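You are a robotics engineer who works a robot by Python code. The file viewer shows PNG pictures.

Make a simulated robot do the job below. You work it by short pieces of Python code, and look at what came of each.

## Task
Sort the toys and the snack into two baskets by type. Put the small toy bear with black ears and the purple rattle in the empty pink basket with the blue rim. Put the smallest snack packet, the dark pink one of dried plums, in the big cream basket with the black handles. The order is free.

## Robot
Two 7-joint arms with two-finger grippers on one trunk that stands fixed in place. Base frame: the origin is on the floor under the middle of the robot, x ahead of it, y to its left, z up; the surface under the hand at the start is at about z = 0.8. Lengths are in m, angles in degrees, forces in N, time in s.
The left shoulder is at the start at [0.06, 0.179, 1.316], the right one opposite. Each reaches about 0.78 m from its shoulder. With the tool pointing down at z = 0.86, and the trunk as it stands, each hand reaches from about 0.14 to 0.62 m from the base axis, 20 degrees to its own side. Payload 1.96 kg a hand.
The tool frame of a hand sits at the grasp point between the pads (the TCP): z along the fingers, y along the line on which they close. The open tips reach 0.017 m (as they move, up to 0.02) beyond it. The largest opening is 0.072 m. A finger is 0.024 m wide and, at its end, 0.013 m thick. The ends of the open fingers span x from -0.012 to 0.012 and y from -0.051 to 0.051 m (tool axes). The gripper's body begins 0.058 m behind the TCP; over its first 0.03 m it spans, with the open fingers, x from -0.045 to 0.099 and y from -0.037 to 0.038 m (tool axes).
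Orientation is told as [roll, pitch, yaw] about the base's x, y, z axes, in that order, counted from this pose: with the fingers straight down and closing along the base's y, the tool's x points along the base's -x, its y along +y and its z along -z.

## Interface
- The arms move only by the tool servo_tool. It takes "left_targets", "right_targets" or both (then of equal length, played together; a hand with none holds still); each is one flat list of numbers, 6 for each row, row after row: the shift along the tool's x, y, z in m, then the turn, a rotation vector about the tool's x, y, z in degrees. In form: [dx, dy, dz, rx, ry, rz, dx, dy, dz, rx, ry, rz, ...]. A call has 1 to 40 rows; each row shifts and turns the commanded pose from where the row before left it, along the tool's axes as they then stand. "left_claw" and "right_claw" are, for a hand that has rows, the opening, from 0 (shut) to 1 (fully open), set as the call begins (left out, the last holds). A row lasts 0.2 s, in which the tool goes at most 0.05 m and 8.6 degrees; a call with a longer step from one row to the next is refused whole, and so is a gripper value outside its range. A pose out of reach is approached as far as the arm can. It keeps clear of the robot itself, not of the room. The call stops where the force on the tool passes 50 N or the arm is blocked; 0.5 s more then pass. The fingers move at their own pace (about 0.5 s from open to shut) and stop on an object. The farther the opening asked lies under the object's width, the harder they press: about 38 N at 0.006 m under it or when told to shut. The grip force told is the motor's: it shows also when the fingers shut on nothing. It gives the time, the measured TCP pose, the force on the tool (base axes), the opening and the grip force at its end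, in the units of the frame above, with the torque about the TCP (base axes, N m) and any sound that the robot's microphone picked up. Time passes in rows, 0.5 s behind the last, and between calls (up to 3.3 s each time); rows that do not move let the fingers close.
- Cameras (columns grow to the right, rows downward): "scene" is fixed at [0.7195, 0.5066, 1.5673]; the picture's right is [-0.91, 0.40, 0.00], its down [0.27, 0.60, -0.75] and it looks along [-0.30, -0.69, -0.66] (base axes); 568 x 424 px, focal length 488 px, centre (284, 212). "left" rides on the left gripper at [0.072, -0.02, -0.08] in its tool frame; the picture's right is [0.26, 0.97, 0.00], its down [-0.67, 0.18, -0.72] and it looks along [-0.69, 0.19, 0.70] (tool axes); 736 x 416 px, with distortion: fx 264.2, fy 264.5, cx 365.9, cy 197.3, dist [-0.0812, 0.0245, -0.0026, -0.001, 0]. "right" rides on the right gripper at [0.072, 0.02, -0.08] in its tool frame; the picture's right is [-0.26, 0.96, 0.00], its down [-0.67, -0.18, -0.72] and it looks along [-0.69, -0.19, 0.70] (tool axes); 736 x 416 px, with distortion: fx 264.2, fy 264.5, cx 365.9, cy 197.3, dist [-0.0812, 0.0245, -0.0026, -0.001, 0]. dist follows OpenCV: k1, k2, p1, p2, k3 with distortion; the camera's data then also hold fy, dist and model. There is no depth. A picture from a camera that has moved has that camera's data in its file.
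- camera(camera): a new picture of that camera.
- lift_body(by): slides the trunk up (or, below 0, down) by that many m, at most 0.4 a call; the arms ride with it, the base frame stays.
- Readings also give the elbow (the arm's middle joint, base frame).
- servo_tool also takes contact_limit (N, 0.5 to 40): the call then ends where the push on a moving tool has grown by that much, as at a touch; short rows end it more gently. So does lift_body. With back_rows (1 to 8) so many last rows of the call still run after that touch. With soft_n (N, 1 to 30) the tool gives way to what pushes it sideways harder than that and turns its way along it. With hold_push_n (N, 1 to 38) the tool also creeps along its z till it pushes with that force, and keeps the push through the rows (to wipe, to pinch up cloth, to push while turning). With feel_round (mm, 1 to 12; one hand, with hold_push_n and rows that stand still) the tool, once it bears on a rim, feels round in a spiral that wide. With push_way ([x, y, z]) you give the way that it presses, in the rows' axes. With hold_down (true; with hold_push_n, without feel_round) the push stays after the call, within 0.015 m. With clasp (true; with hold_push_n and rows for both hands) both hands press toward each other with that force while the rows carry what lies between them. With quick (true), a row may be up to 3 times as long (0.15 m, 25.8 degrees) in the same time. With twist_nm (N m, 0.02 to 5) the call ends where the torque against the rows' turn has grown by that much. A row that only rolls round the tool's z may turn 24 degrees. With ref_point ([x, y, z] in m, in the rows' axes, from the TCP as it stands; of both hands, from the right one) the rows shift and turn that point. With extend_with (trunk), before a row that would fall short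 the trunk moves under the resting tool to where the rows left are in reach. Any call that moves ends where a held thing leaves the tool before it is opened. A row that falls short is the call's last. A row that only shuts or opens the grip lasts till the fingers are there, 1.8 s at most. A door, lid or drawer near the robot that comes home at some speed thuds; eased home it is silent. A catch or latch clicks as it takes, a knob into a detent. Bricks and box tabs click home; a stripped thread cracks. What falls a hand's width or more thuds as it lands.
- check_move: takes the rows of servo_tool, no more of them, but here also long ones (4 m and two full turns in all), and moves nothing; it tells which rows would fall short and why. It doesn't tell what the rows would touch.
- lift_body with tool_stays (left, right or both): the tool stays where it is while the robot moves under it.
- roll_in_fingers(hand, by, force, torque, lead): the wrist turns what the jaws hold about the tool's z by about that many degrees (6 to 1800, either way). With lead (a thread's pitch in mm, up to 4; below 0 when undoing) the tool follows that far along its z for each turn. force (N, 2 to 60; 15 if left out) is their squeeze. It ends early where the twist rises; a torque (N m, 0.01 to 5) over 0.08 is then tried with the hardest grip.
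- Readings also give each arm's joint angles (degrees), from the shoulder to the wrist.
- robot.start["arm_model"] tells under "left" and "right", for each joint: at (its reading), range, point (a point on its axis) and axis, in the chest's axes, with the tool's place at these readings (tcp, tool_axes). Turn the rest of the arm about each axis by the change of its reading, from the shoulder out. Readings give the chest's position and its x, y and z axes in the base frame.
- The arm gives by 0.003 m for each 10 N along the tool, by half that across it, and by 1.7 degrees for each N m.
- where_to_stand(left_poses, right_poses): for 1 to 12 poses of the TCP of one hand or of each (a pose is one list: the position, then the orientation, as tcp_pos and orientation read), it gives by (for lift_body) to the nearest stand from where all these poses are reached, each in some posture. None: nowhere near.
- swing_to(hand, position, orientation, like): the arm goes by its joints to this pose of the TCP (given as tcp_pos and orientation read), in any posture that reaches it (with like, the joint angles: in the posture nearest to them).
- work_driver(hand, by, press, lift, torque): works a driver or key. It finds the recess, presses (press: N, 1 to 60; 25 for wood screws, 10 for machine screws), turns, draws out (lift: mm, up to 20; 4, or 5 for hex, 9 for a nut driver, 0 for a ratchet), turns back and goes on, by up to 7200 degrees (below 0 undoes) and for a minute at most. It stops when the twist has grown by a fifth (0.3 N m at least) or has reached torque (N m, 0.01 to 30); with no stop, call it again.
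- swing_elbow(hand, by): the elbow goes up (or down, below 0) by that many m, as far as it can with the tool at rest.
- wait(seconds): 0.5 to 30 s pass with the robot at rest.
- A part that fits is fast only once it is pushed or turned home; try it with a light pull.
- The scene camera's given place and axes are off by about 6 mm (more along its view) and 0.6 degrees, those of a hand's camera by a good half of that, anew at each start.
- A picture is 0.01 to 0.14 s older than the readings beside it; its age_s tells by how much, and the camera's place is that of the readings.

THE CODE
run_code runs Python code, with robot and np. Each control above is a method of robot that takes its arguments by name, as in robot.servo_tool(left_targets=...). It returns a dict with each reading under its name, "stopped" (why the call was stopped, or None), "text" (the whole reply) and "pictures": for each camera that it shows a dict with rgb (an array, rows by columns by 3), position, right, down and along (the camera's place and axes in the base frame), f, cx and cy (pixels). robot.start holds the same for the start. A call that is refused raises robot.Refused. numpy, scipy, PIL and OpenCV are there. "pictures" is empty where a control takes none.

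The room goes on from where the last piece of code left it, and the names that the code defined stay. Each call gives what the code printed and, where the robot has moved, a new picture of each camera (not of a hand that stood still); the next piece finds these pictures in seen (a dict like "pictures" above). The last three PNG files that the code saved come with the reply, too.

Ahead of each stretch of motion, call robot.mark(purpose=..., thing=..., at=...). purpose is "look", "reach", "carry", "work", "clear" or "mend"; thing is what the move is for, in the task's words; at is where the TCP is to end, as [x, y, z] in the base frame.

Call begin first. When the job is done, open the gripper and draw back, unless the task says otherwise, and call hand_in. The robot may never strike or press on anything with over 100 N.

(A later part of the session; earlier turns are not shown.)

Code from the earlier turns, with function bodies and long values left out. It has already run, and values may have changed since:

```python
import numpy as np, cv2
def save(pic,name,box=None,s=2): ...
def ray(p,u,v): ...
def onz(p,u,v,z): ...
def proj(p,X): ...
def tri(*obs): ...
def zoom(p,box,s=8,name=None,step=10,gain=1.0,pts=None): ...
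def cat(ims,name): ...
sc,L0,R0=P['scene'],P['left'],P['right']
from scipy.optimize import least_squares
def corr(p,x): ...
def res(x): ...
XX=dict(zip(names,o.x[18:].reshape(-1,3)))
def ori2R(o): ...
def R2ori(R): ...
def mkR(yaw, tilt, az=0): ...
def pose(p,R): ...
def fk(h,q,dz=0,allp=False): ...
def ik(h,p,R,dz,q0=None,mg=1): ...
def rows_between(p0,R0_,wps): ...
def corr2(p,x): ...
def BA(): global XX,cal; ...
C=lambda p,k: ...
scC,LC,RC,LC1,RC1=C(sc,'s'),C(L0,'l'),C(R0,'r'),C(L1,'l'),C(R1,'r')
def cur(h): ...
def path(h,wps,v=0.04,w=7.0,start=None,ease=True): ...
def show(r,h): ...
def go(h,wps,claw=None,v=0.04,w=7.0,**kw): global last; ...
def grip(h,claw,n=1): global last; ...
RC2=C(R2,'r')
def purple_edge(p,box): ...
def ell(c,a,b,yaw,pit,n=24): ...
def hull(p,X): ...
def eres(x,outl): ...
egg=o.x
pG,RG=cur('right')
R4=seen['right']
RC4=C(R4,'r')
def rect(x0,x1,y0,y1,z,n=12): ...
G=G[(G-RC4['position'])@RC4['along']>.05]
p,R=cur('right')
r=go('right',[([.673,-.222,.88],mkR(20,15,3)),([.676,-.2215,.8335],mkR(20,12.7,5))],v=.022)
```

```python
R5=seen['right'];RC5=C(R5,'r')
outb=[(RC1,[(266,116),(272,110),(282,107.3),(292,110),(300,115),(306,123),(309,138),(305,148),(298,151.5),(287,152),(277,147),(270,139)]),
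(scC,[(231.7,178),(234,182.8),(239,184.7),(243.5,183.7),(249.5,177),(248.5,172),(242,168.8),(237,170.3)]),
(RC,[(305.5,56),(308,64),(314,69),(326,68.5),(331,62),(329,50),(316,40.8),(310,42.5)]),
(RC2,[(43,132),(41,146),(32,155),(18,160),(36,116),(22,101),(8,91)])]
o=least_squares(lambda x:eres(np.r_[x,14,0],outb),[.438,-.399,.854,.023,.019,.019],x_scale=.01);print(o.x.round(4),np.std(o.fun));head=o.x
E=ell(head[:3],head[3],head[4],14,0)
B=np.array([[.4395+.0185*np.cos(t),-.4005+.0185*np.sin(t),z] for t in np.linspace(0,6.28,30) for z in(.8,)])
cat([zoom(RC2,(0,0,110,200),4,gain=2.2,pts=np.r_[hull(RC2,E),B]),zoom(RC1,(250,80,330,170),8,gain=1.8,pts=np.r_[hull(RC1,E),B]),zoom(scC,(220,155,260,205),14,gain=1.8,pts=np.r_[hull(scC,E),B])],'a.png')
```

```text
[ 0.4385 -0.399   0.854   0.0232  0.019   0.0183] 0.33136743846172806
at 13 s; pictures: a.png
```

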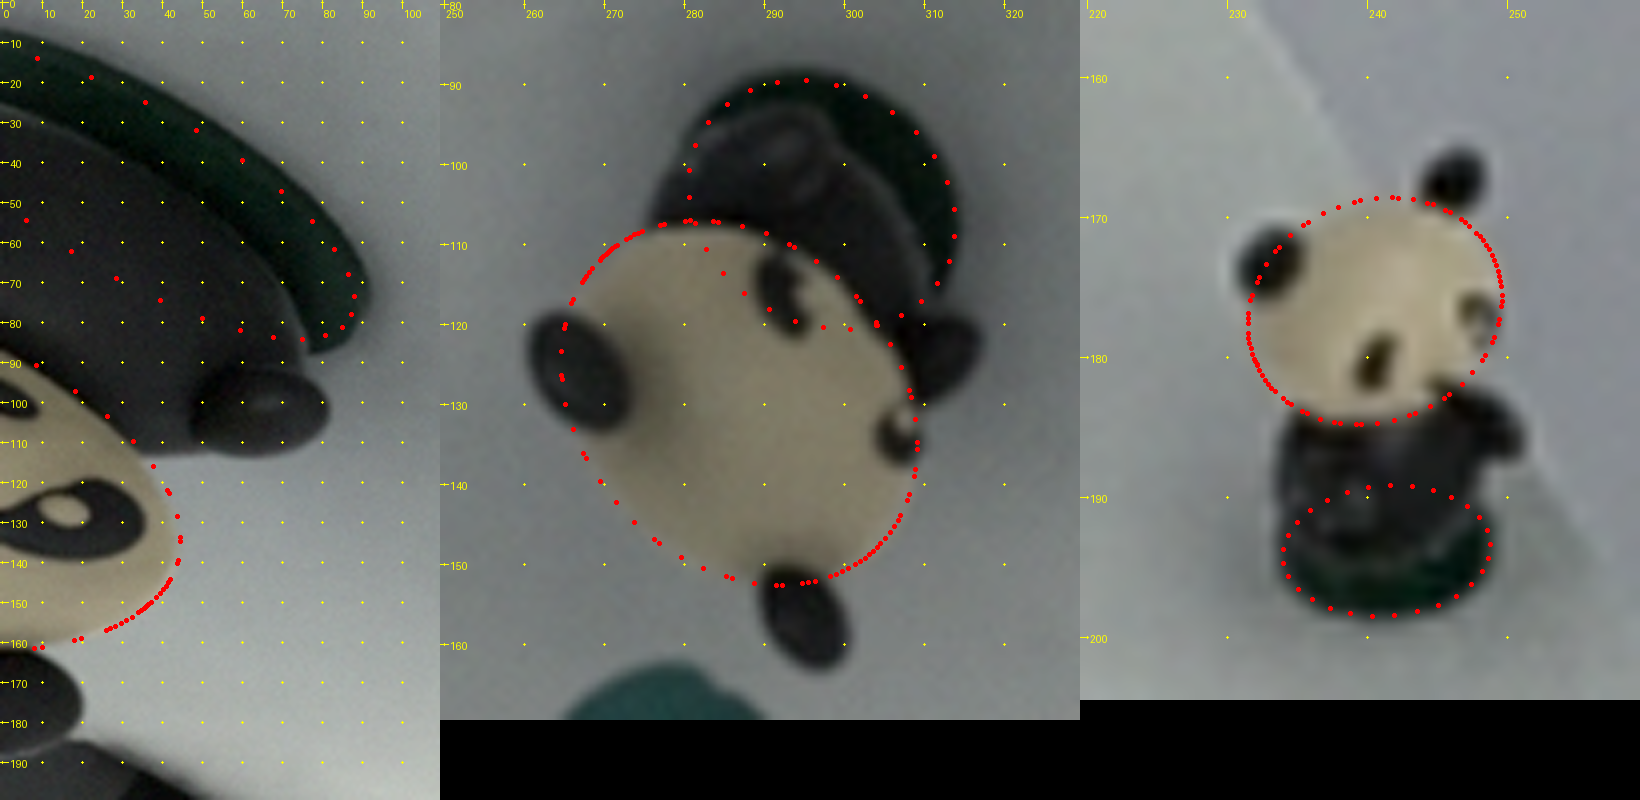

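```python
print(tri((RC2,64,102),(RC1,313,123),(RC,333,55.5)))
print(tri((RC2,64,102),(scC,249,185.3)),tri((RC1,293,98),(scC,249,185.3)),tri((RC2,64,102),(scC,239,189)))
print(tri((RC2,64,102),(RC1,312,124),(scC,239,189)))
```

```text
(array([ 0.4497, -0.3813,  0.8297]), [0.0001, 0.0003, 0.0002])
(array([ 0.4335, -0.3527,  0.8556]), [0.0028, 0.0028]) (array([ 0.4206, -0.3908,  0.8271]), [0.0009, 0.0009]) (array([ 0.45  , -0.3826,  0.8302]), [0.0011, 0.0011])
(array([ 0.45  , -0.3823,  0.8304]), [0.0011, 0.0001, 0.0011])
at 13 s; pictures: none, as the robot has not moved
```

```python
r=go('right',[([.671,-.222,.88],mkR(20,15,3)),([.655,-.222,.935],mkR(20,17,3))],v=.035)
Rb=mkR(14,7,14);pb=head[:3]-0.007*Rb[:,2]
if r and not r['stopped']:
    R6=robot.camera(camera='right')['pictures']['right']
    robot.mark(purpose='reach',thing='small toy bear with black ears',at=[float(a) for a in pb])
    go('right',[([.49,-.36,.95],mkR(15,9,12)),(pb-.062*Rb[:,2],Rb)],claw=0.9,v=.045)
```

```text
stopped None | {'tcp_pos': [0.6556, -0.2222, 0.9342], 'orientation': [-5.1, -16.2, 20.8], 'contact_force': [0.3, 0.1, 0.2], 'moment': [0.01, -0.01, 0.0], 'width': 0.0529, 'gripper_force': 0.1, 'joint angles': [8.9, 56.1, 7.6, 59.7, -5.2, 47.6, -22.7], 'elbow': [0.2992, -0.2105, 1.2199]} chest [0.0021, -0.0005, 1.0953]
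  > right joints allow a turn about the tool's z of: [220.0, -160.0]
stopped None | {'tcp_pos': [0.4311, -0.4007, 0.9224], 'orientation': [0.3, -7.4, 14.1], 'contact_force': [-0.5, 0.0, 0.4], 'moment': [-0.01, 0.02, -0.04], 'width': 0.0646, 'gripper_force': 0.1, 'joint angles': [40.4, 31.9, 8.4, 103.9, 1.9, 39.6, -49.0], 'elbow': [0.1959, -0.284, 1.3084]} chest [0.0016, -0.0018, 1.096]
  > right joints allow a turn about the tool's z of: [250.0, -160.0]
at 17 s; pictures: scene, right
```

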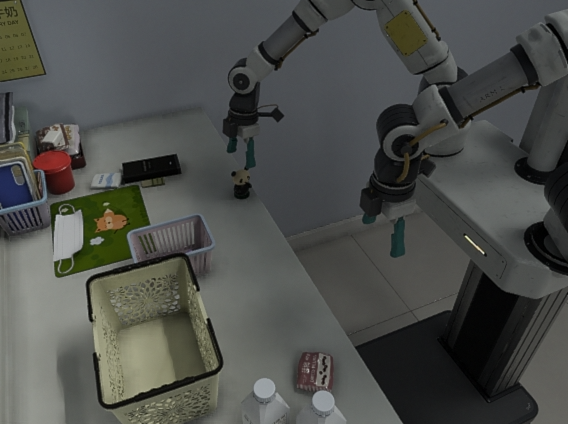

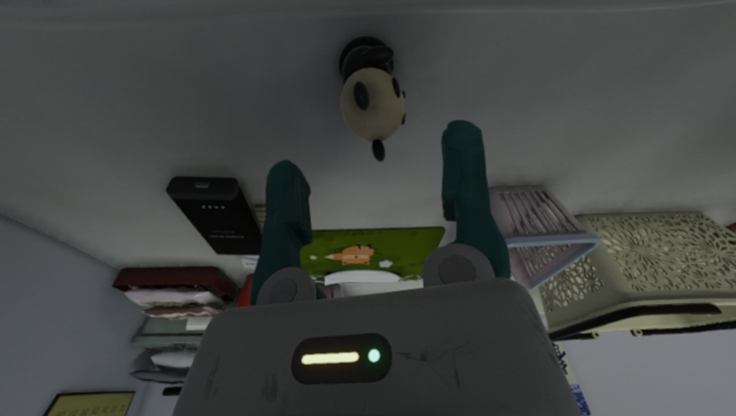

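```python
R7=seen['right'];RC7=C(R7,'r');RC6=C(R6,'r')
zoom(RC7,(310,20,440,180),6,'a.png',gain=2,pts=np.r_[hull(RC7,E),B])
zoom(RC6,(220,0,570,220),4,'b.png',gain=1.8,pts=G)
zoom(seen['scene'],(115,190,235,290),8,'c.png',gain=1.5)
print(np.abs(seen['scene']['rgb'][210:250,120:220].astype(int)-sc['rgb'][210:250,120:220]).mean())
```

```text
8.259833333333333
at 17 s; pictures: a.png, b.png, c.png
```

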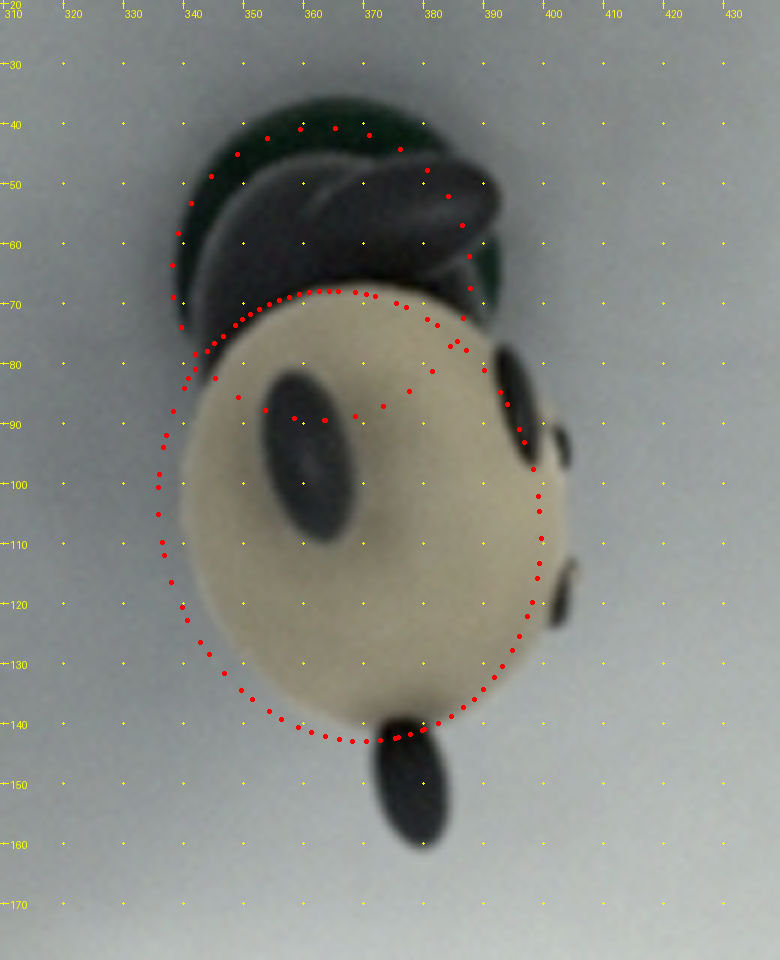

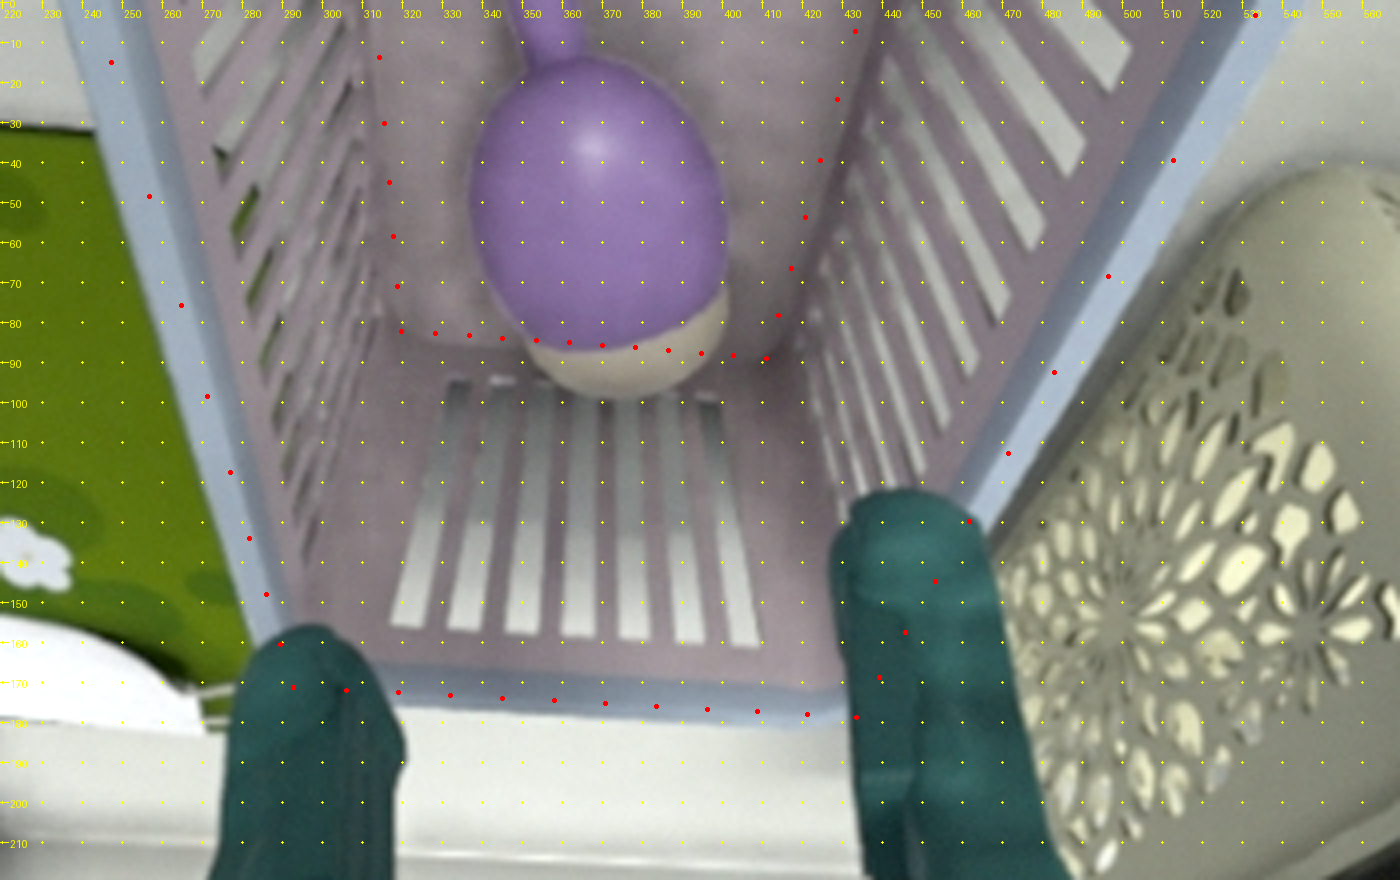

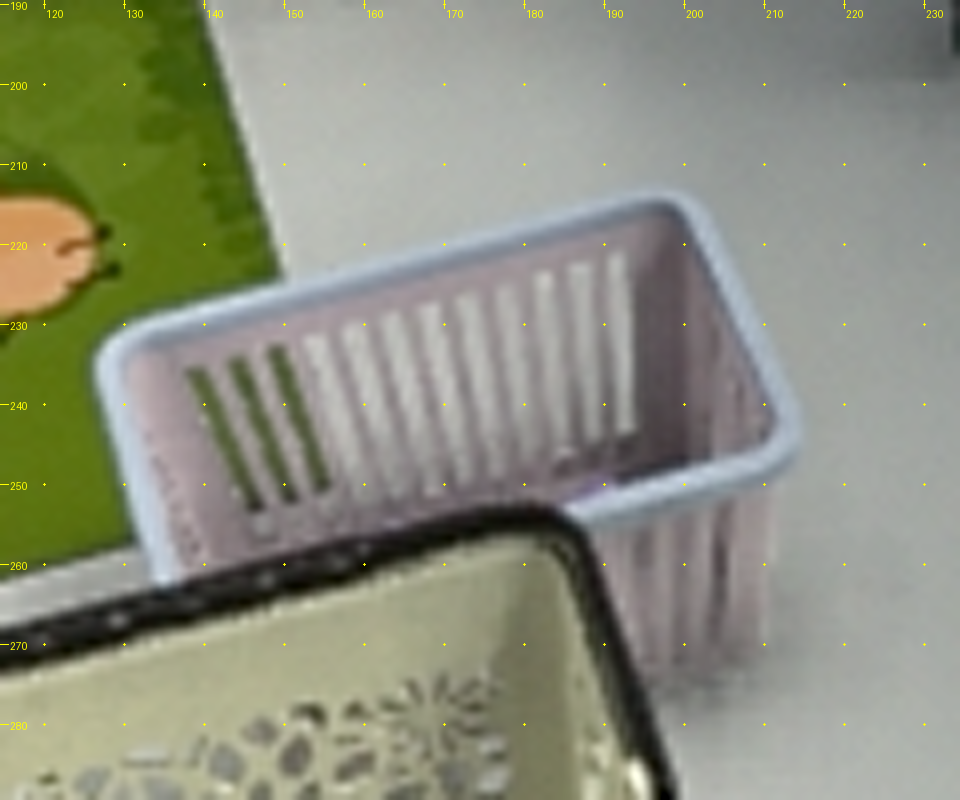

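```python
hc=head[:3]+onz(RC7,371.7,103.8,.854)-onz(RC7,367.7,105.4,.854);print(hc, 'base',onz(RC7,365.5,62.5,.803))
pb=hc-0.007*Rb[:,2]
robot.mark(purpose='reach',thing='small toy bear with black ears',at=[float(a) for a in pb])
r=go('right',[(pb,Rb)],v=0.025)
if r and not r['stopped'] and np.linalg.norm(r['right_contact_force'])<5:
    grip('right',0.43)
```

```text
[ 0.43749334 -0.39661286  0.8540033 ] base [ 0.43482987 -0.39876825  0.803     ]
stopped None | {'tcp_pos': [0.4359, -0.3985, 0.8601], 'orientation': [0.0, -7.0, 14.1], 'contact_force': [-0.1, -0.8, -0.3], 'moment': [0.01, 0.01, 0.0], 'width': 0.0646, 'gripper_force': 0.0, 'joint angles': [38.4, 41.1, 7.3, 102.4, 0.6, 31.9, -47.8], 'elbow': [0.2232, -0.3011, 1.2783]} chest [0.0018, -0.0019, 1.096]
  > right joints allow a turn about the tool's z of: [260.0, -170.0]
stopped None | {'tcp_pos': [0.4362, -0.3987, 0.8598], 'orientation': [-0.3, -6.5, 14.2], 'contact_force': [-0.6, 0.1, 0.1], 'mean force': [-0.06, -0.2, 0.21], 'moment': [0.03, -0.03, 0.02], 'width': 0.0368, 'gripper_force': 23.4, 'joint angles': [37.9, 41.2, 6.9, 102.2, 0.3, 32.1, -47.4], 'elbow': [0.2229, -0.2992, 1.278]} chest [0.0017, -0.0018, 1.096]
  > right joints allow a turn about the tool's z of: [260.0, -170.0]
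at 20 s; pictures: scene, right
```

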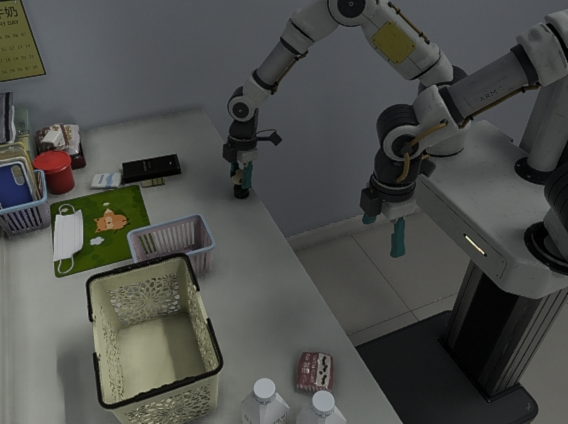

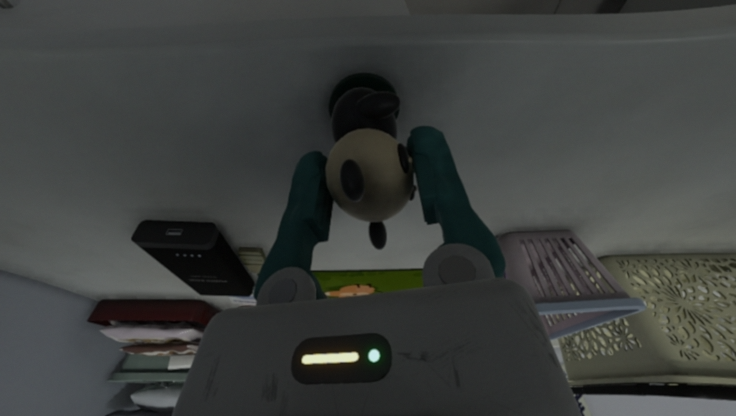

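```python
R8=seen['right'];RC8=C(R8,'r');pB,RB=cur('right')
zoom(RC8,(300,55,450,260),5,'a.png',gain=2.4)
robot.mark(purpose='carry',thing='small toy bear with black ears',at=[0.614,-0.214,0.864])
go('right',[([.447,-.388,.92],mkR(14,7,14)),([.52,-.31,.972],mkR(14,10,12)),([.608,-.214,.962],mkR(14,12,8))])
```

```text
stopped None | {'tcp_pos': [0.6089, -0.2136, 0.9638], 'orientation': [-1.2, -12.2, 13.8], 'contact_force': [0.0, -0.6, -0.9], 'moment': [0.0, 0.02, -0.03], 'width': 0.0389, 'gripper_force': 37.6, 'joint angles': [9.5, 45.2, 7.9, 72.5, -3.7, 50.6, -16.1], 'elbow': [0.2706, -0.2097, 1.2616]} chest [0.0017, -0.0003, 1.0957]
  > right joints allow a turn about the tool's z of: [210.0, -170.0]
at 23 s; pictures: scene, right, a.png
```

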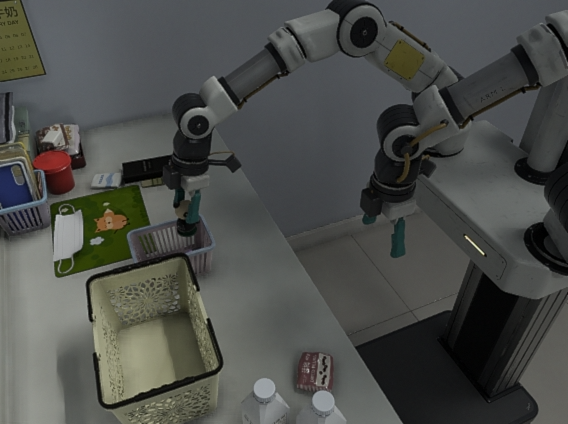

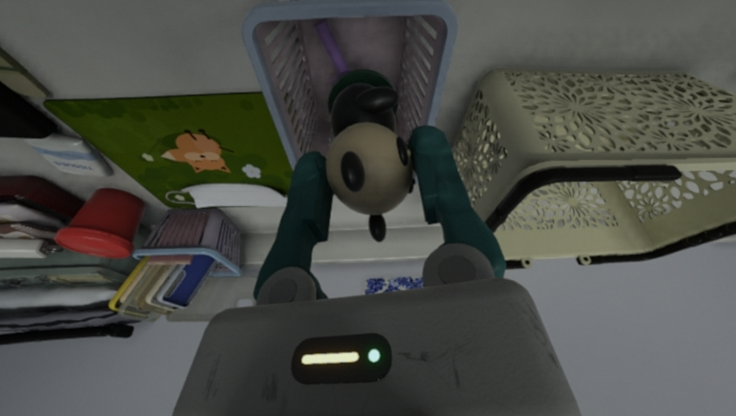

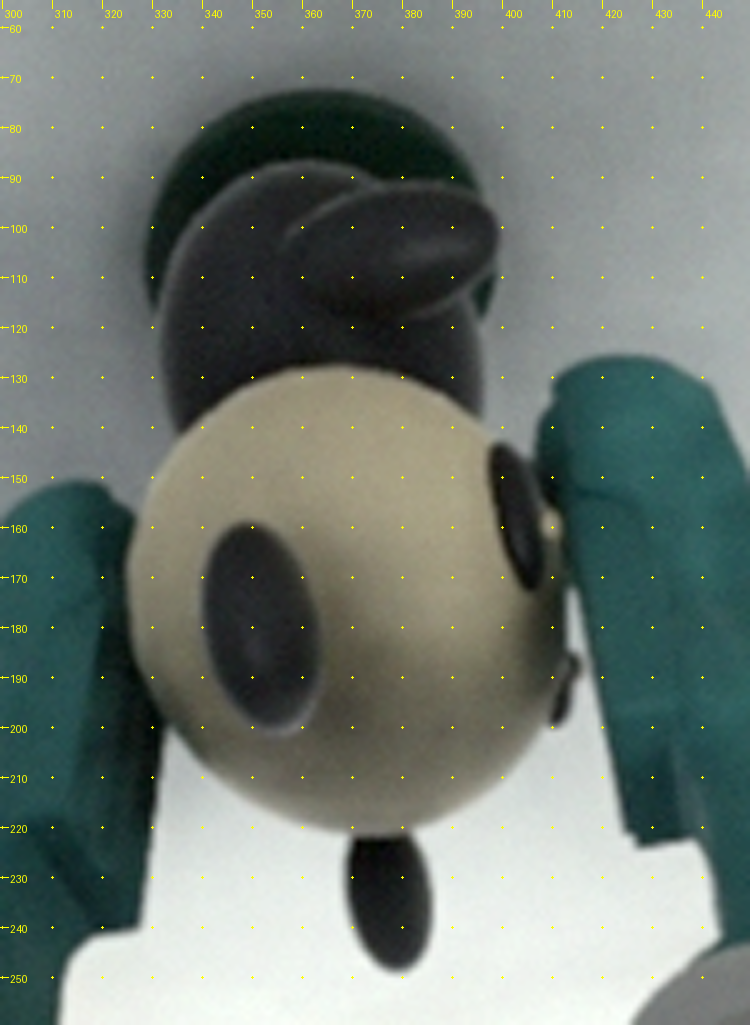

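```python
R9=seen['right'];RC9=C(R9,'r')
cat([zoom(RC9,(235,0,465,260),5,gain=2,pts=G)],'a.png')
p,R=cur('right')
bc=onz(RC8,363.8,105,.803);print('base c at grasp',bc, 'radius',np.linalg.norm(onz(RC8,328.5,105,.803)-bc))
def mv(X):return (R@RB.T@(np.atleast_2d(X)-pB).T).T+p
Bb=np.array([[bc[0]+.02*np.cos(t),bc[1]+.02*np.sin(t),.8] for t in np.linspace(0,6.28,30)])
cat([zoom(C(seen['scene'],'s'),(160,180,220,250),12,gain=1.8,pts=mv(np.r_[Bb,[hc]])),zoom(scC,(220,155,260,205),12,gain=1.8,pts=np.r_[Bb,[hc]])],'b.png')
```

```text
base c at grasp [ 0.43567494 -0.40091652  0.803     ] radius 0.019550188014447856
at 23 s; pictures: a.png, b.png
```

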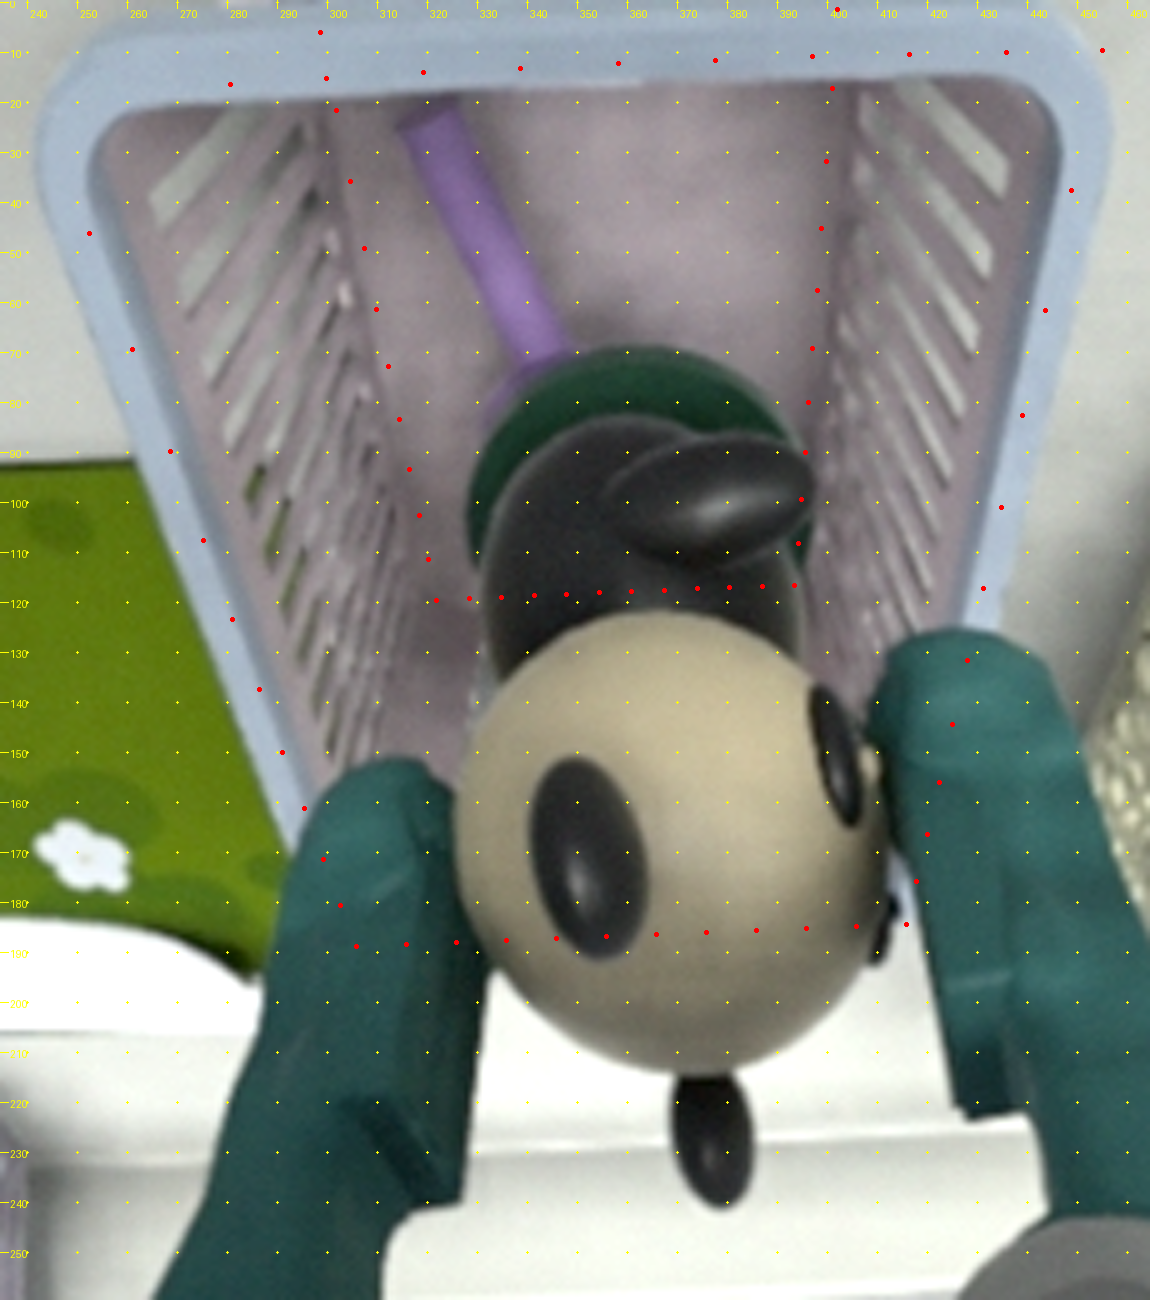

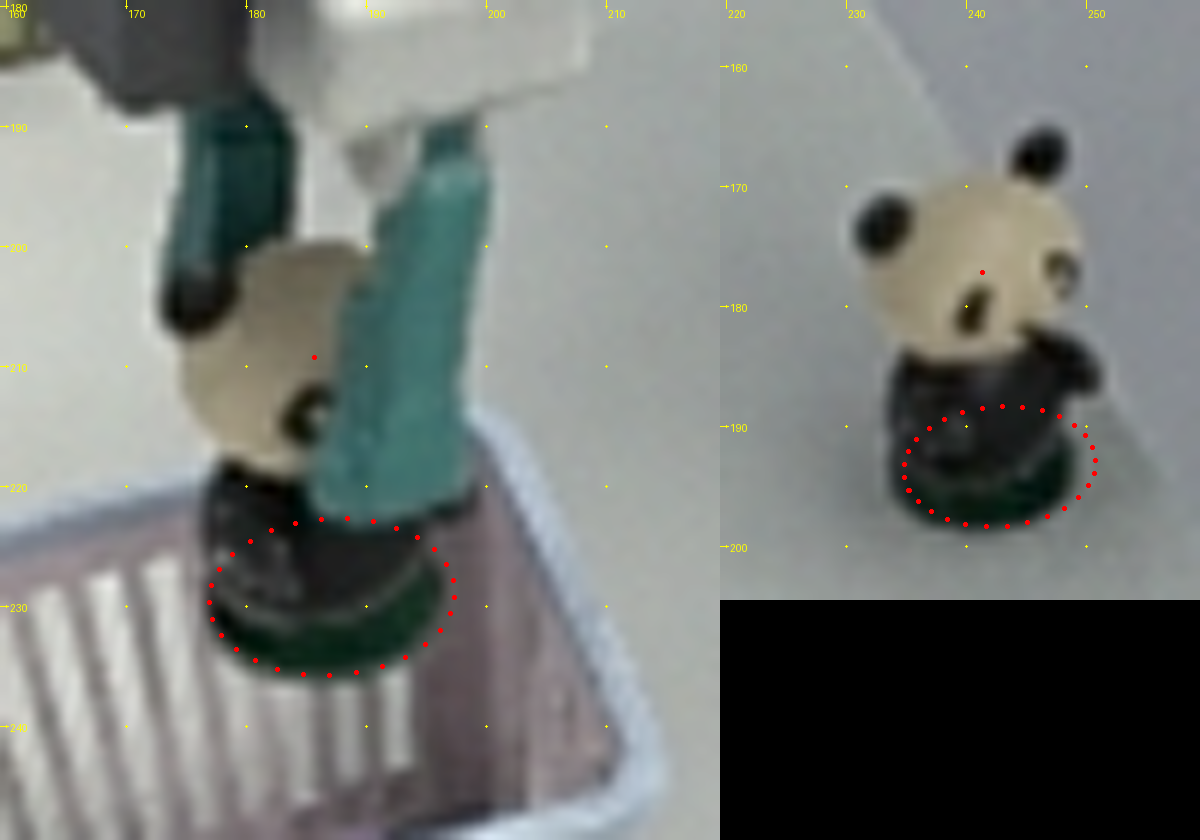

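```python
h1,h2=onz(RC9,325,21,.808),onz(RC9,349,70,.812);print('handle left edge',h1,h2)
print('left wall floor',onz(RC9,404,20,.803),onz(RC9,399,65,.803),'rim inner left',onz(RC9,447,35,.885),onz(RC9,440,70,.885),'near inner',onz(RC9,380,15.5,.885),'right floor',onz(RC9,302,40,.803))
Rp=mkR(12,6.7,12)
off=Rp@RB.T@(bc-pB);print(off)
pp=np.array([.614,-.2115,.866]);b=pp+off
d=(h2-h1)[:2];d/=np.linalg.norm(d);print('base',b,'clear handle',np.cross(d,(b-h1)[:2])-.0196)
for sx in(-.01,.01):
    for sy in(-1,1):print((pp+Rp@[sx,sy*.038,.012]).round(4))
```

```text
handle left edge [ 0.61058923 -0.24215037  0.808     ] [ 0.64999193 -0.22662453  0.812     ]
left wall floor [ 0.61428393 -0.18039307  0.803     ] [ 0.65247295 -0.18153634  0.803     ] rim inner left [ 0.58685411 -0.16961682  0.885     ] [ 0.60706812 -0.16934204  0.885     ] near inner [ 0.5764508  -0.20541281  0.885     ] right floor [ 0.62646494 -0.26392327  0.803     ]
[-0.00047601 -0.00186482 -0.05681307]
base [ 0.61352399 -0.21336482  0.80918693] clear handle 0.0061056145705225585
[ 0.633  -0.2463  0.8552]
[ 0.6172 -0.172   0.8552]
[ 0.6136 -0.2504  0.8529]
[ 0.5978 -0.1761  0.8529]
at 23 s; pictures: none, as the robot has not moved
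```

```python
robot.mark(purpose='carry',thing='small toy bear with black ears',at=[0.614,-0.213,0.866])
r=go('right',[([.612,-.213,.92],mkR(13,9,11)),([.614,-.213,.874],Rp)],v=.025)
if r and not r['stopped'] and np.linalg.norm(r['right_contact_force'])<3:
    p,R=cur('right')
    last=robot.servo_tool(right_targets=rows_between(p,R,[(p+[0,0,-.003*i],R) for i in(1,2,3,3.7)]),contact_limit=2.5);show(last,'right')
```

```text
stopped None | {'tcp_pos': [0.6143, -0.2133, 0.8737], 'orientation': [0.2, -6.8, 12.1], 'contact_force': [0.4, -0.2, 0.3], 'moment': [0.01, 0.02, 0.02], 'width': 0.0389, 'gripper_force': 37.6, 'joint angles': [7.8, 59.5, 6.3, 63.9, -4.3, 50.2, -14.4], 'elbow': [0.307, -0.2101, 1.2023]} chest [0.0019, -0.0003, 1.0957]
  > right joints allow a turn about the tool's z of: [200.0, -170.0]
stopped stopped in row 4 (right hand): the force on the tool changed by as much as was asked; the commanded pose now lies on the row's line, as far along as the tool got | {'tcp_pos': [0.6136, -0.2136, 0.8659], 'orientation': [0.2, -6.8, 12.1], 'contact_force': [-1.4, 0.1, 0.0], 'moment': [-0.02, -0.04, 0.02], 'width': 0.0389, 'gripper_force': 37.9, 'joint angles': [7.8, 60.4, 6.3, 63.5, -4.4, 49.7, -14.5], 'elbow': [0.3109, -0.208, 1.1987]} chest [0.0019, -0.0003, 1.0956]
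  > right joints allow a turn about the tool's z of: [200.0, -170.0]
  > stopped in row 4 (right hand): the force on the tool changed by as much as was asked; the commanded pose now lies on the row's line, as far along as the tool got
at 26 s; pictures: scene, right
```

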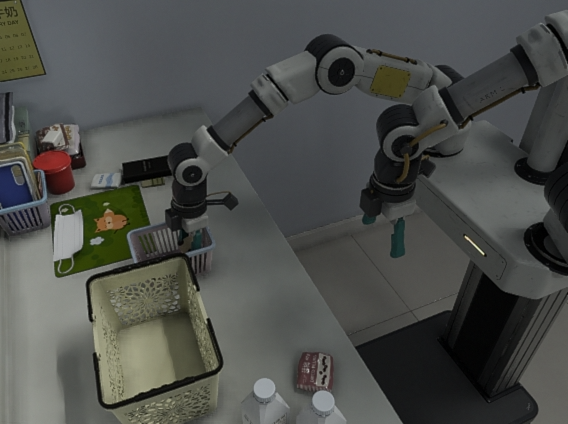

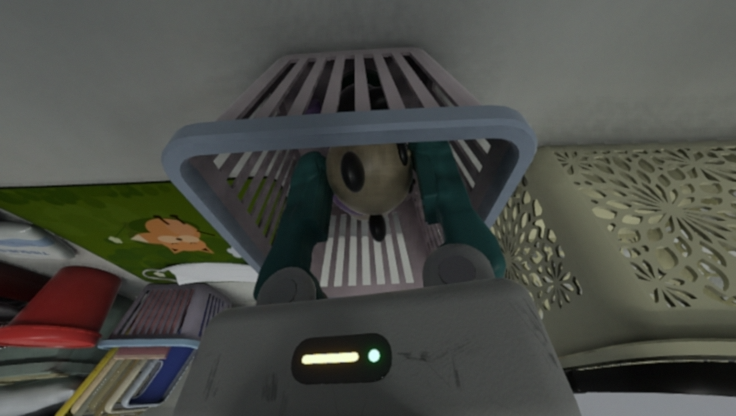

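```python
robot.mark(purpose='clear',thing='small toy bear with black ears',at=[0.56,-0.24,1.0])
r=grip('right',0.68)
if not r['stopped']:
    go('right',[([.612,-.2137,.915],mkR(12,8,12)),([.60,-.218,.96],mkR(11,10,10)),([.56,-.24,1.0],mkR(10,10,8))],v=.035)
```

```text
stopped None | {'tcp_pos': [0.6136, -0.2136, 0.8657], 'orientation': [0.2, -6.8, 12.1], 'contact_force': [0.0, -1.0, -0.2], 'mean force': [-0.09, 0.0, 0.14], 'moment': [0.04, -0.02, -0.05], 'width': 0.0483, 'gripper_force': 0.1, 'joint angles': [7.8, 60.5, 6.3, 63.4, -4.3, 49.8, -14.5], 'elbow': [0.3109, -0.208, 1.1987]} chest [0.0019, -0.0003, 1.0957]
  > right joints allow a turn about the tool's z of: [200.0, -170.0]
stopped None | {'tcp_pos': [0.5598, -0.2404, 1.0015], 'orientation': [-0.4, -10.2, 10.0], 'contact_force': [0.0, 0.7, 0.0], 'moment': [0.01, -0.01, 0.02], 'width': 0.0483, 'gripper_force': 0.1, 'joint angles': [13.2, 33.4, 7.1, 84.7, -1.7, 52.2, -16.6], 'elbow': [0.2304, -0.2139, 1.3035]} chest [0.0014, -0.0004, 1.0957]
  > right joints allow a turn about the tool's z of: [200.0, -170.0]
at 28 s; pictures: scene, right
```

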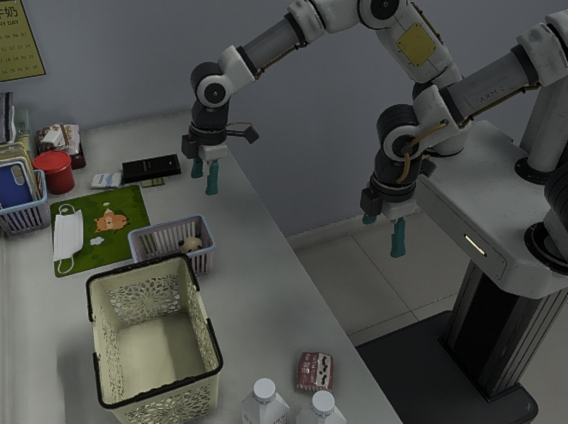

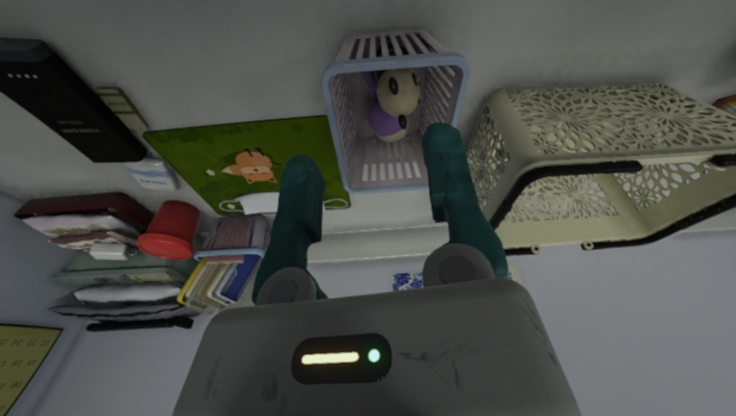

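```python
R10=seen['right']
robot.mark(purpose='reach',thing='dark pink packet of dried plums',at=[0.493,0.1195,0.821])
Rk=mkR(59,0)
go('left',[([.465,.106,.945],mkR(50,0)),([.492,.119,.885],Rk)],w=8)
```

```text
stopped None | {'tcp_pos': [0.4921, 0.1203, 0.8837], 'orientation': [0.0, 0.3, 58.9], 'contact_force': [1.0, -0.5, 0.7], 'moment': [-0.03, 0.02, 0.0], 'width': 0.0719, 'gripper_force': 0.0, 'joint angles': [-13.9, 39.5, -8.0, 98.8, 8.0, 42.1, 60.7], 'elbow': [0.2546, 0.1353, 1.2825]} chest [0.0019, -0.0008, 1.0967]
  > left joints allow a turn about the tool's z of: [270.0, -140.0]
at 31 s; pictures: scene, left
```

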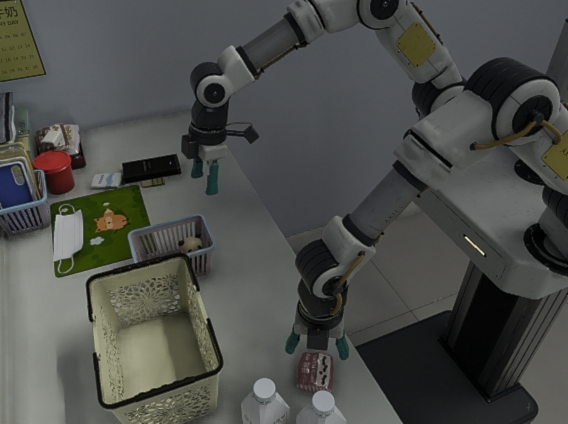

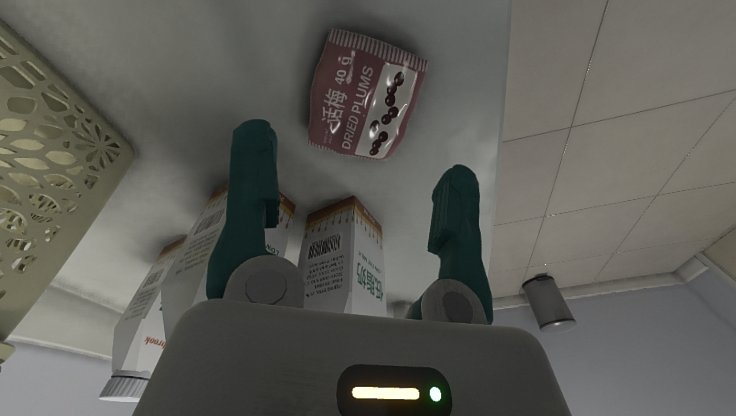

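```python
L2=seen['left'];LC2=C(L2,'l')
zoom(LC2,(290,15,445,175),7,'a.png',gain=1.4,pts=np.array([XX[k] for k in('pc1','pc2','pc3','pc4','dot','p1','pn')]))
p,R=cur('left')
for n,uv in dict(c4=(331,28),c1=(428,61),c2=(386,160),c3=(308,145),mL=(310,90),mR=(410,117)).items():
    X=onz(LC2,*uv,.809);print(n,X.round(4),(R.T@(X-p)).round(4))
```

```text
c4 [0.4982 0.0764 0.809 ] [ 0.034  -0.0279  0.0749]
c1 [0.4527 0.1059 0.809 ] [0.0323 0.0262 0.0749]
c2 [0.4902 0.1657 0.809 ] [-0.0383  0.025   0.0745]
c3 [0.5388 0.1384 0.809 ] [-0.04   -0.0307  0.0745]
mL [0.5216 0.1033 0.809 ] [-0.0011 -0.0341  0.0747]
mR [0.468  0.1368 0.809 ] [-0.002   0.0291  0.0747]
at 31 s; pictures: a.png
```

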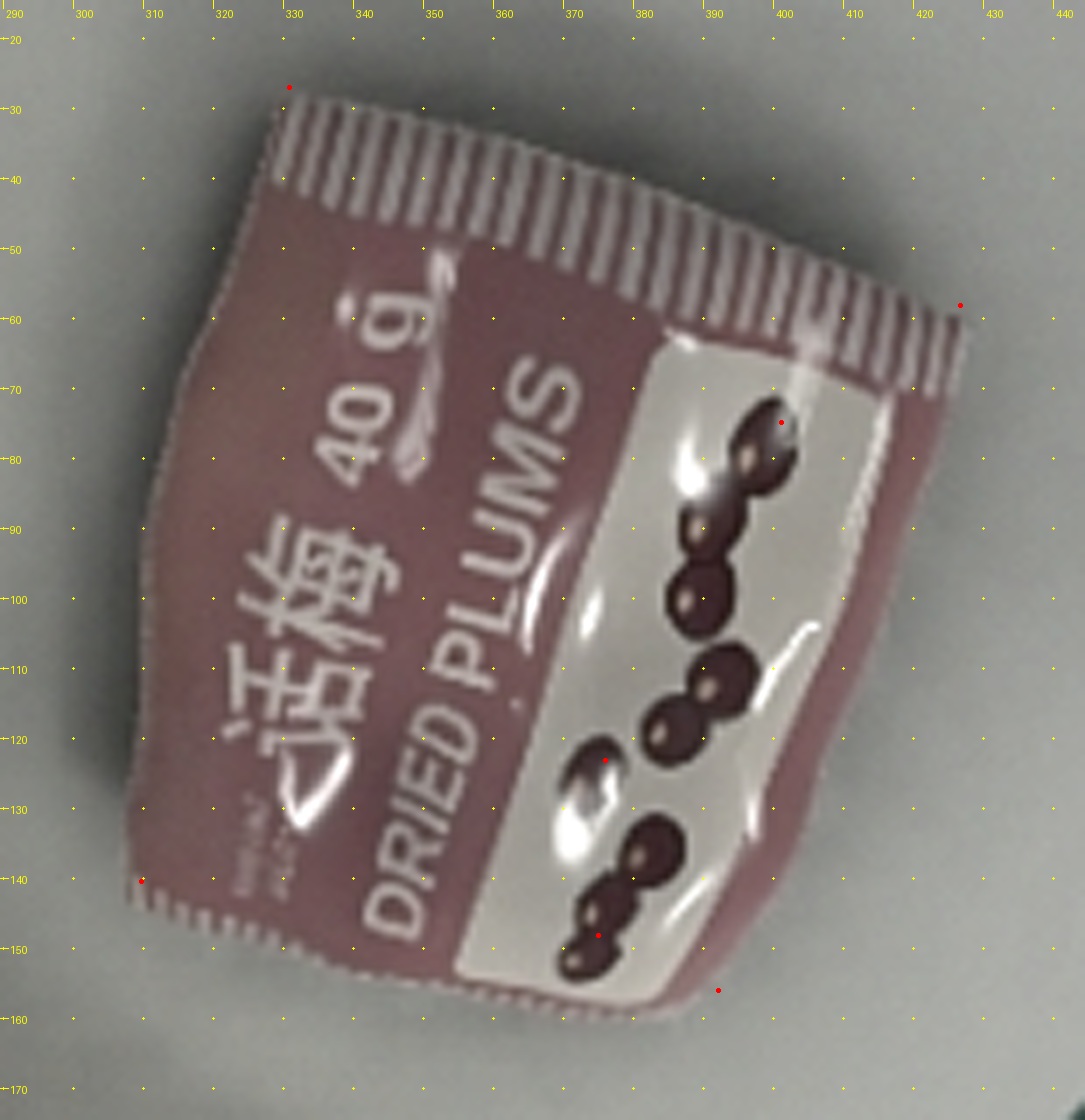

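```python
rr=robot.camera(camera='left');print([k for k in rr]);L3=rr['pictures']['left'];LC3=C(L3,'l')
print(L2['position'],L3['position'],L2['along'],L3['along'])
a=cv2.cvtColor(np.asarray(L2['rgb'])[15:175,290:430],cv2.COLOR_RGB2GRAY).astype(np.float32);b=cv2.cvtColor(np.asarray(L3['rgb'])[15:175,290:430],cv2.COLOR_RGB2GRAY).astype(np.float32)
sh=np.array(cv2.phaseCorrelate(a,b)[0]);print(sh)
for cam in (LC3,L3):
    Q=np.array([onz(cam,*(np.array(uv)+sh),.810) for uv in[(331,28),(428,61),(386,160),(308,145),(310,90),(410,117)]])
    print(Q[:4].mean(0),Q[4:].mean(0),np.linalg.norm(Q[4]-Q[5]))
print(tri((LC3,*(np.array([398.5,78.5])+sh)),(LC1,383.5,160.6),(scC,324.2,357.2)))
print(rr['text'])
```

```text
['stopped', 'text', 'taken', 'pictures']
[0.4715 0.0484 0.9642] [0.4715 0.0484 0.9642] [ 0.1949  0.684  -0.7029] [ 0.1949  0.684  -0.7029]
[-0.00326456 -0.006764  ]
[0.49484583 0.12111603 0.81      ] [0.49466154 0.11955765 0.81      ] 0.0628046515641033
[0.49446905 0.12077126 0.81      ] [0.49427193 0.11916795 0.81      ] 0.06391334590904213
(array([0.4695, 0.1064, 0.8184]), [0.0012, 0.0009, 0.0005])
taken
at 31 s; pictures: none, as the robot has not moved
```

```python
pk=np.array([.4942,.120,.8205])
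robot.mark(purpose='reach',thing='dark pink packet of dried plums',at=[float(a) for a in pk])
r=go('left',[(pk+[0,0,.03],Rk),(pk,Rk)],v=.02,contact_limit=6)
if r and not r['stopped'] and np.linalg.norm(r['left_contact_force'])<5:
    L4=robot.camera(camera='left')['pictures']['left'];save(L4,'a.png',(200,40,540,300),3)
    grip('left',0.72)
```

```text
stopped None | {'tcp_pos': [0.492, 0.1212, 0.8229], 'orientation': [-0.1, -0.3, 58.9], 'contact_force': [-0.7, 0.4, -0.6], 'moment': [-0.01, 0.02, 0.02], 'width': 0.0719, 'gripper_force': 0.0, 'joint angles': [-13.4, 49.1, -7.1, 96.1, 9.0, 35.1, 60.3], 'elbow': [0.2793, 0.1317, 1.2454]} chest [0.002, -0.0008, 1.0967]
  > left joints allow a turn about the tool's z of: [280.0, -140.0]
stopped None | {'tcp_pos': [0.4921, 0.1213, 0.8234], 'orientation': [0.0, -0.2, 58.9], 'contact_force': [-0.3, 0.1, 0.5], 'mean force': [-0.08, -0.15, 0.43], 'moment': [0.0, 0.01, 0.04], 'width': 0.0505, 'gripper_force': 2.7, 'joint angles': [-13.4, 49.1, -7.2, 96.0, 8.9, 35.3, 60.3], 'elbow': [0.2793, 0.1317, 1.2454]} chest [0.002, -0.0008, 1.0967]
  > left joints allow a turn about the tool's z of: [280.0, -140.0]
at 35 s; pictures: scene, left, a.png
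```

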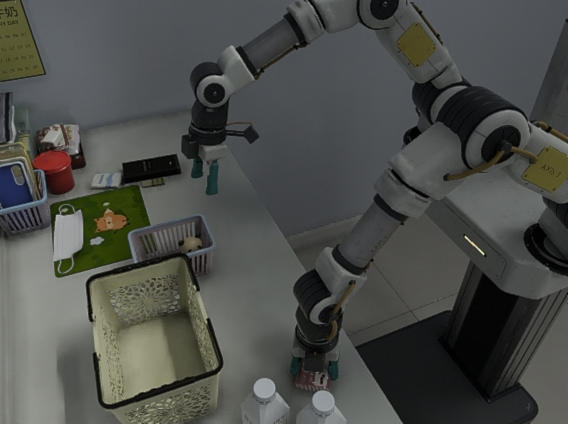

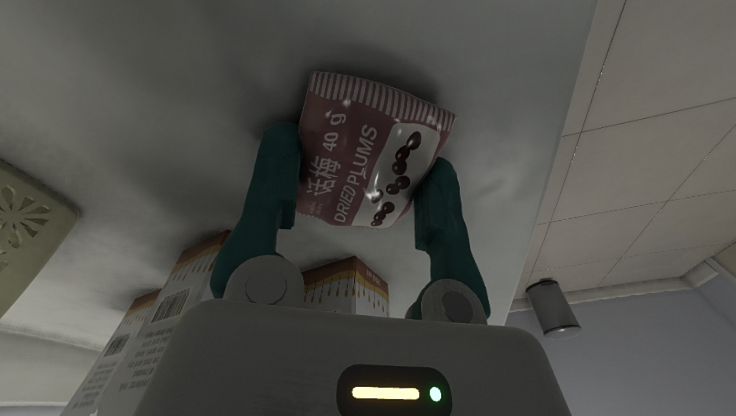

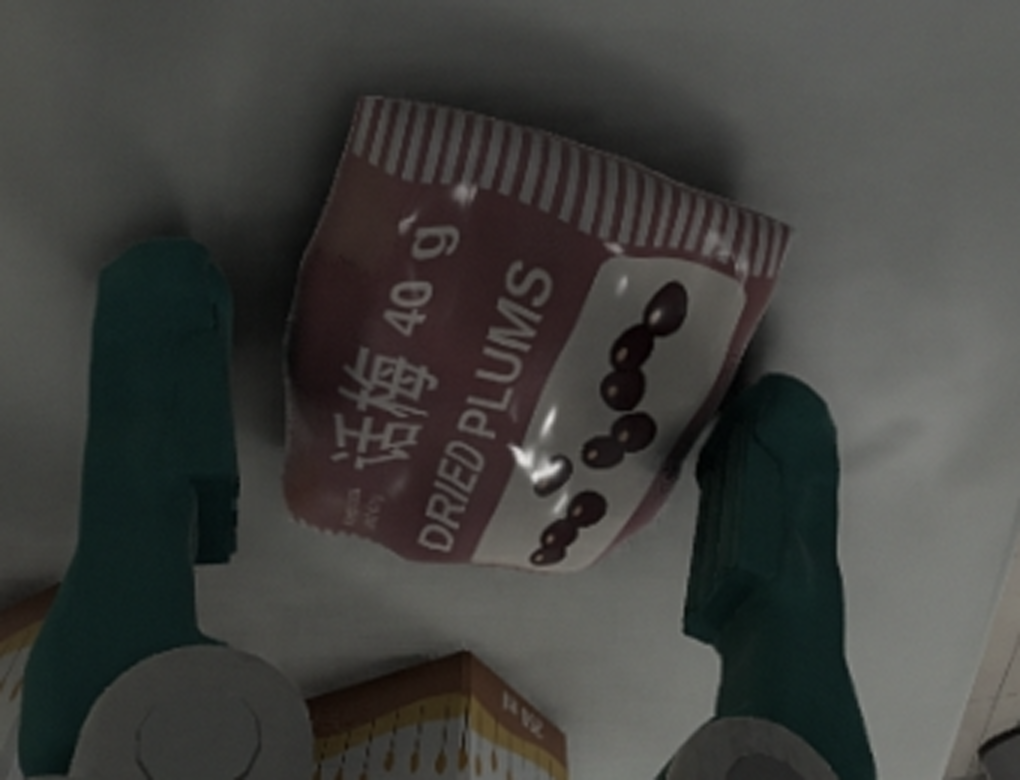

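```python
r=grip('left',0.6)
L5=robot.camera(camera='left')['pictures']['left'];save(L5,'a.png',(200,40,540,300),3)
pK,RK=cur('left')
if not r['stopped'] and r['left_gripper_force']>4:
    robot.mark(purpose='carry',thing='dark pink packet of dried plums',at=[0.733,0.05,0.891])
    go('left',[([.495,.115,.885],mkR(62,0)),([.555,.065,.99],mkR(80,15)),([.69,.05,1.003],mkR(90,34))],v=.038)
```

```text
stopped None | {'tcp_pos': [0.4926, 0.1216, 0.8231], 'orientation': [0.2, -0.2, 58.9], 'contact_force': [-0.4, -0.2, 1.2], 'mean force': [-0.07, -0.28, 0.85], 'moment': [-0.01, -0.01, -0.01], 'width': 0.0416, 'gripper_force': 4.7, 'joint angles': [-13.5, 49.1, -7.2, 95.9, 8.9, 35.4, 60.4], 'elbow': [0.2793, 0.1317, 1.2454]} chest [0.002, -0.0008, 1.0967]
  > left joints allow a turn about the tool's z of: [280.0, -140.0]
stopped None | {'tcp_pos': [0.6904, 0.0478, 1.0041], 'orientation': [-34.0, 0.2, 89.9], 'contact_force': [-0.3, -0.4, -0.7], 'moment': [-0.01, -0.01, 0.02], 'width': 0.0416, 'gripper_force': 3.3, 'joint angles': [-23.9, 52.7, -19.2, 59.1, 10.4, 36.7, 100.0], 'elbow': [0.2797, 0.0901, 1.2338]} chest [0.0022, -0.001, 1.0967]
  > left joints allow a turn about the tool's z of: [300.0, -90.0]
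at 39 s; pictures: scene, left, a.png
```

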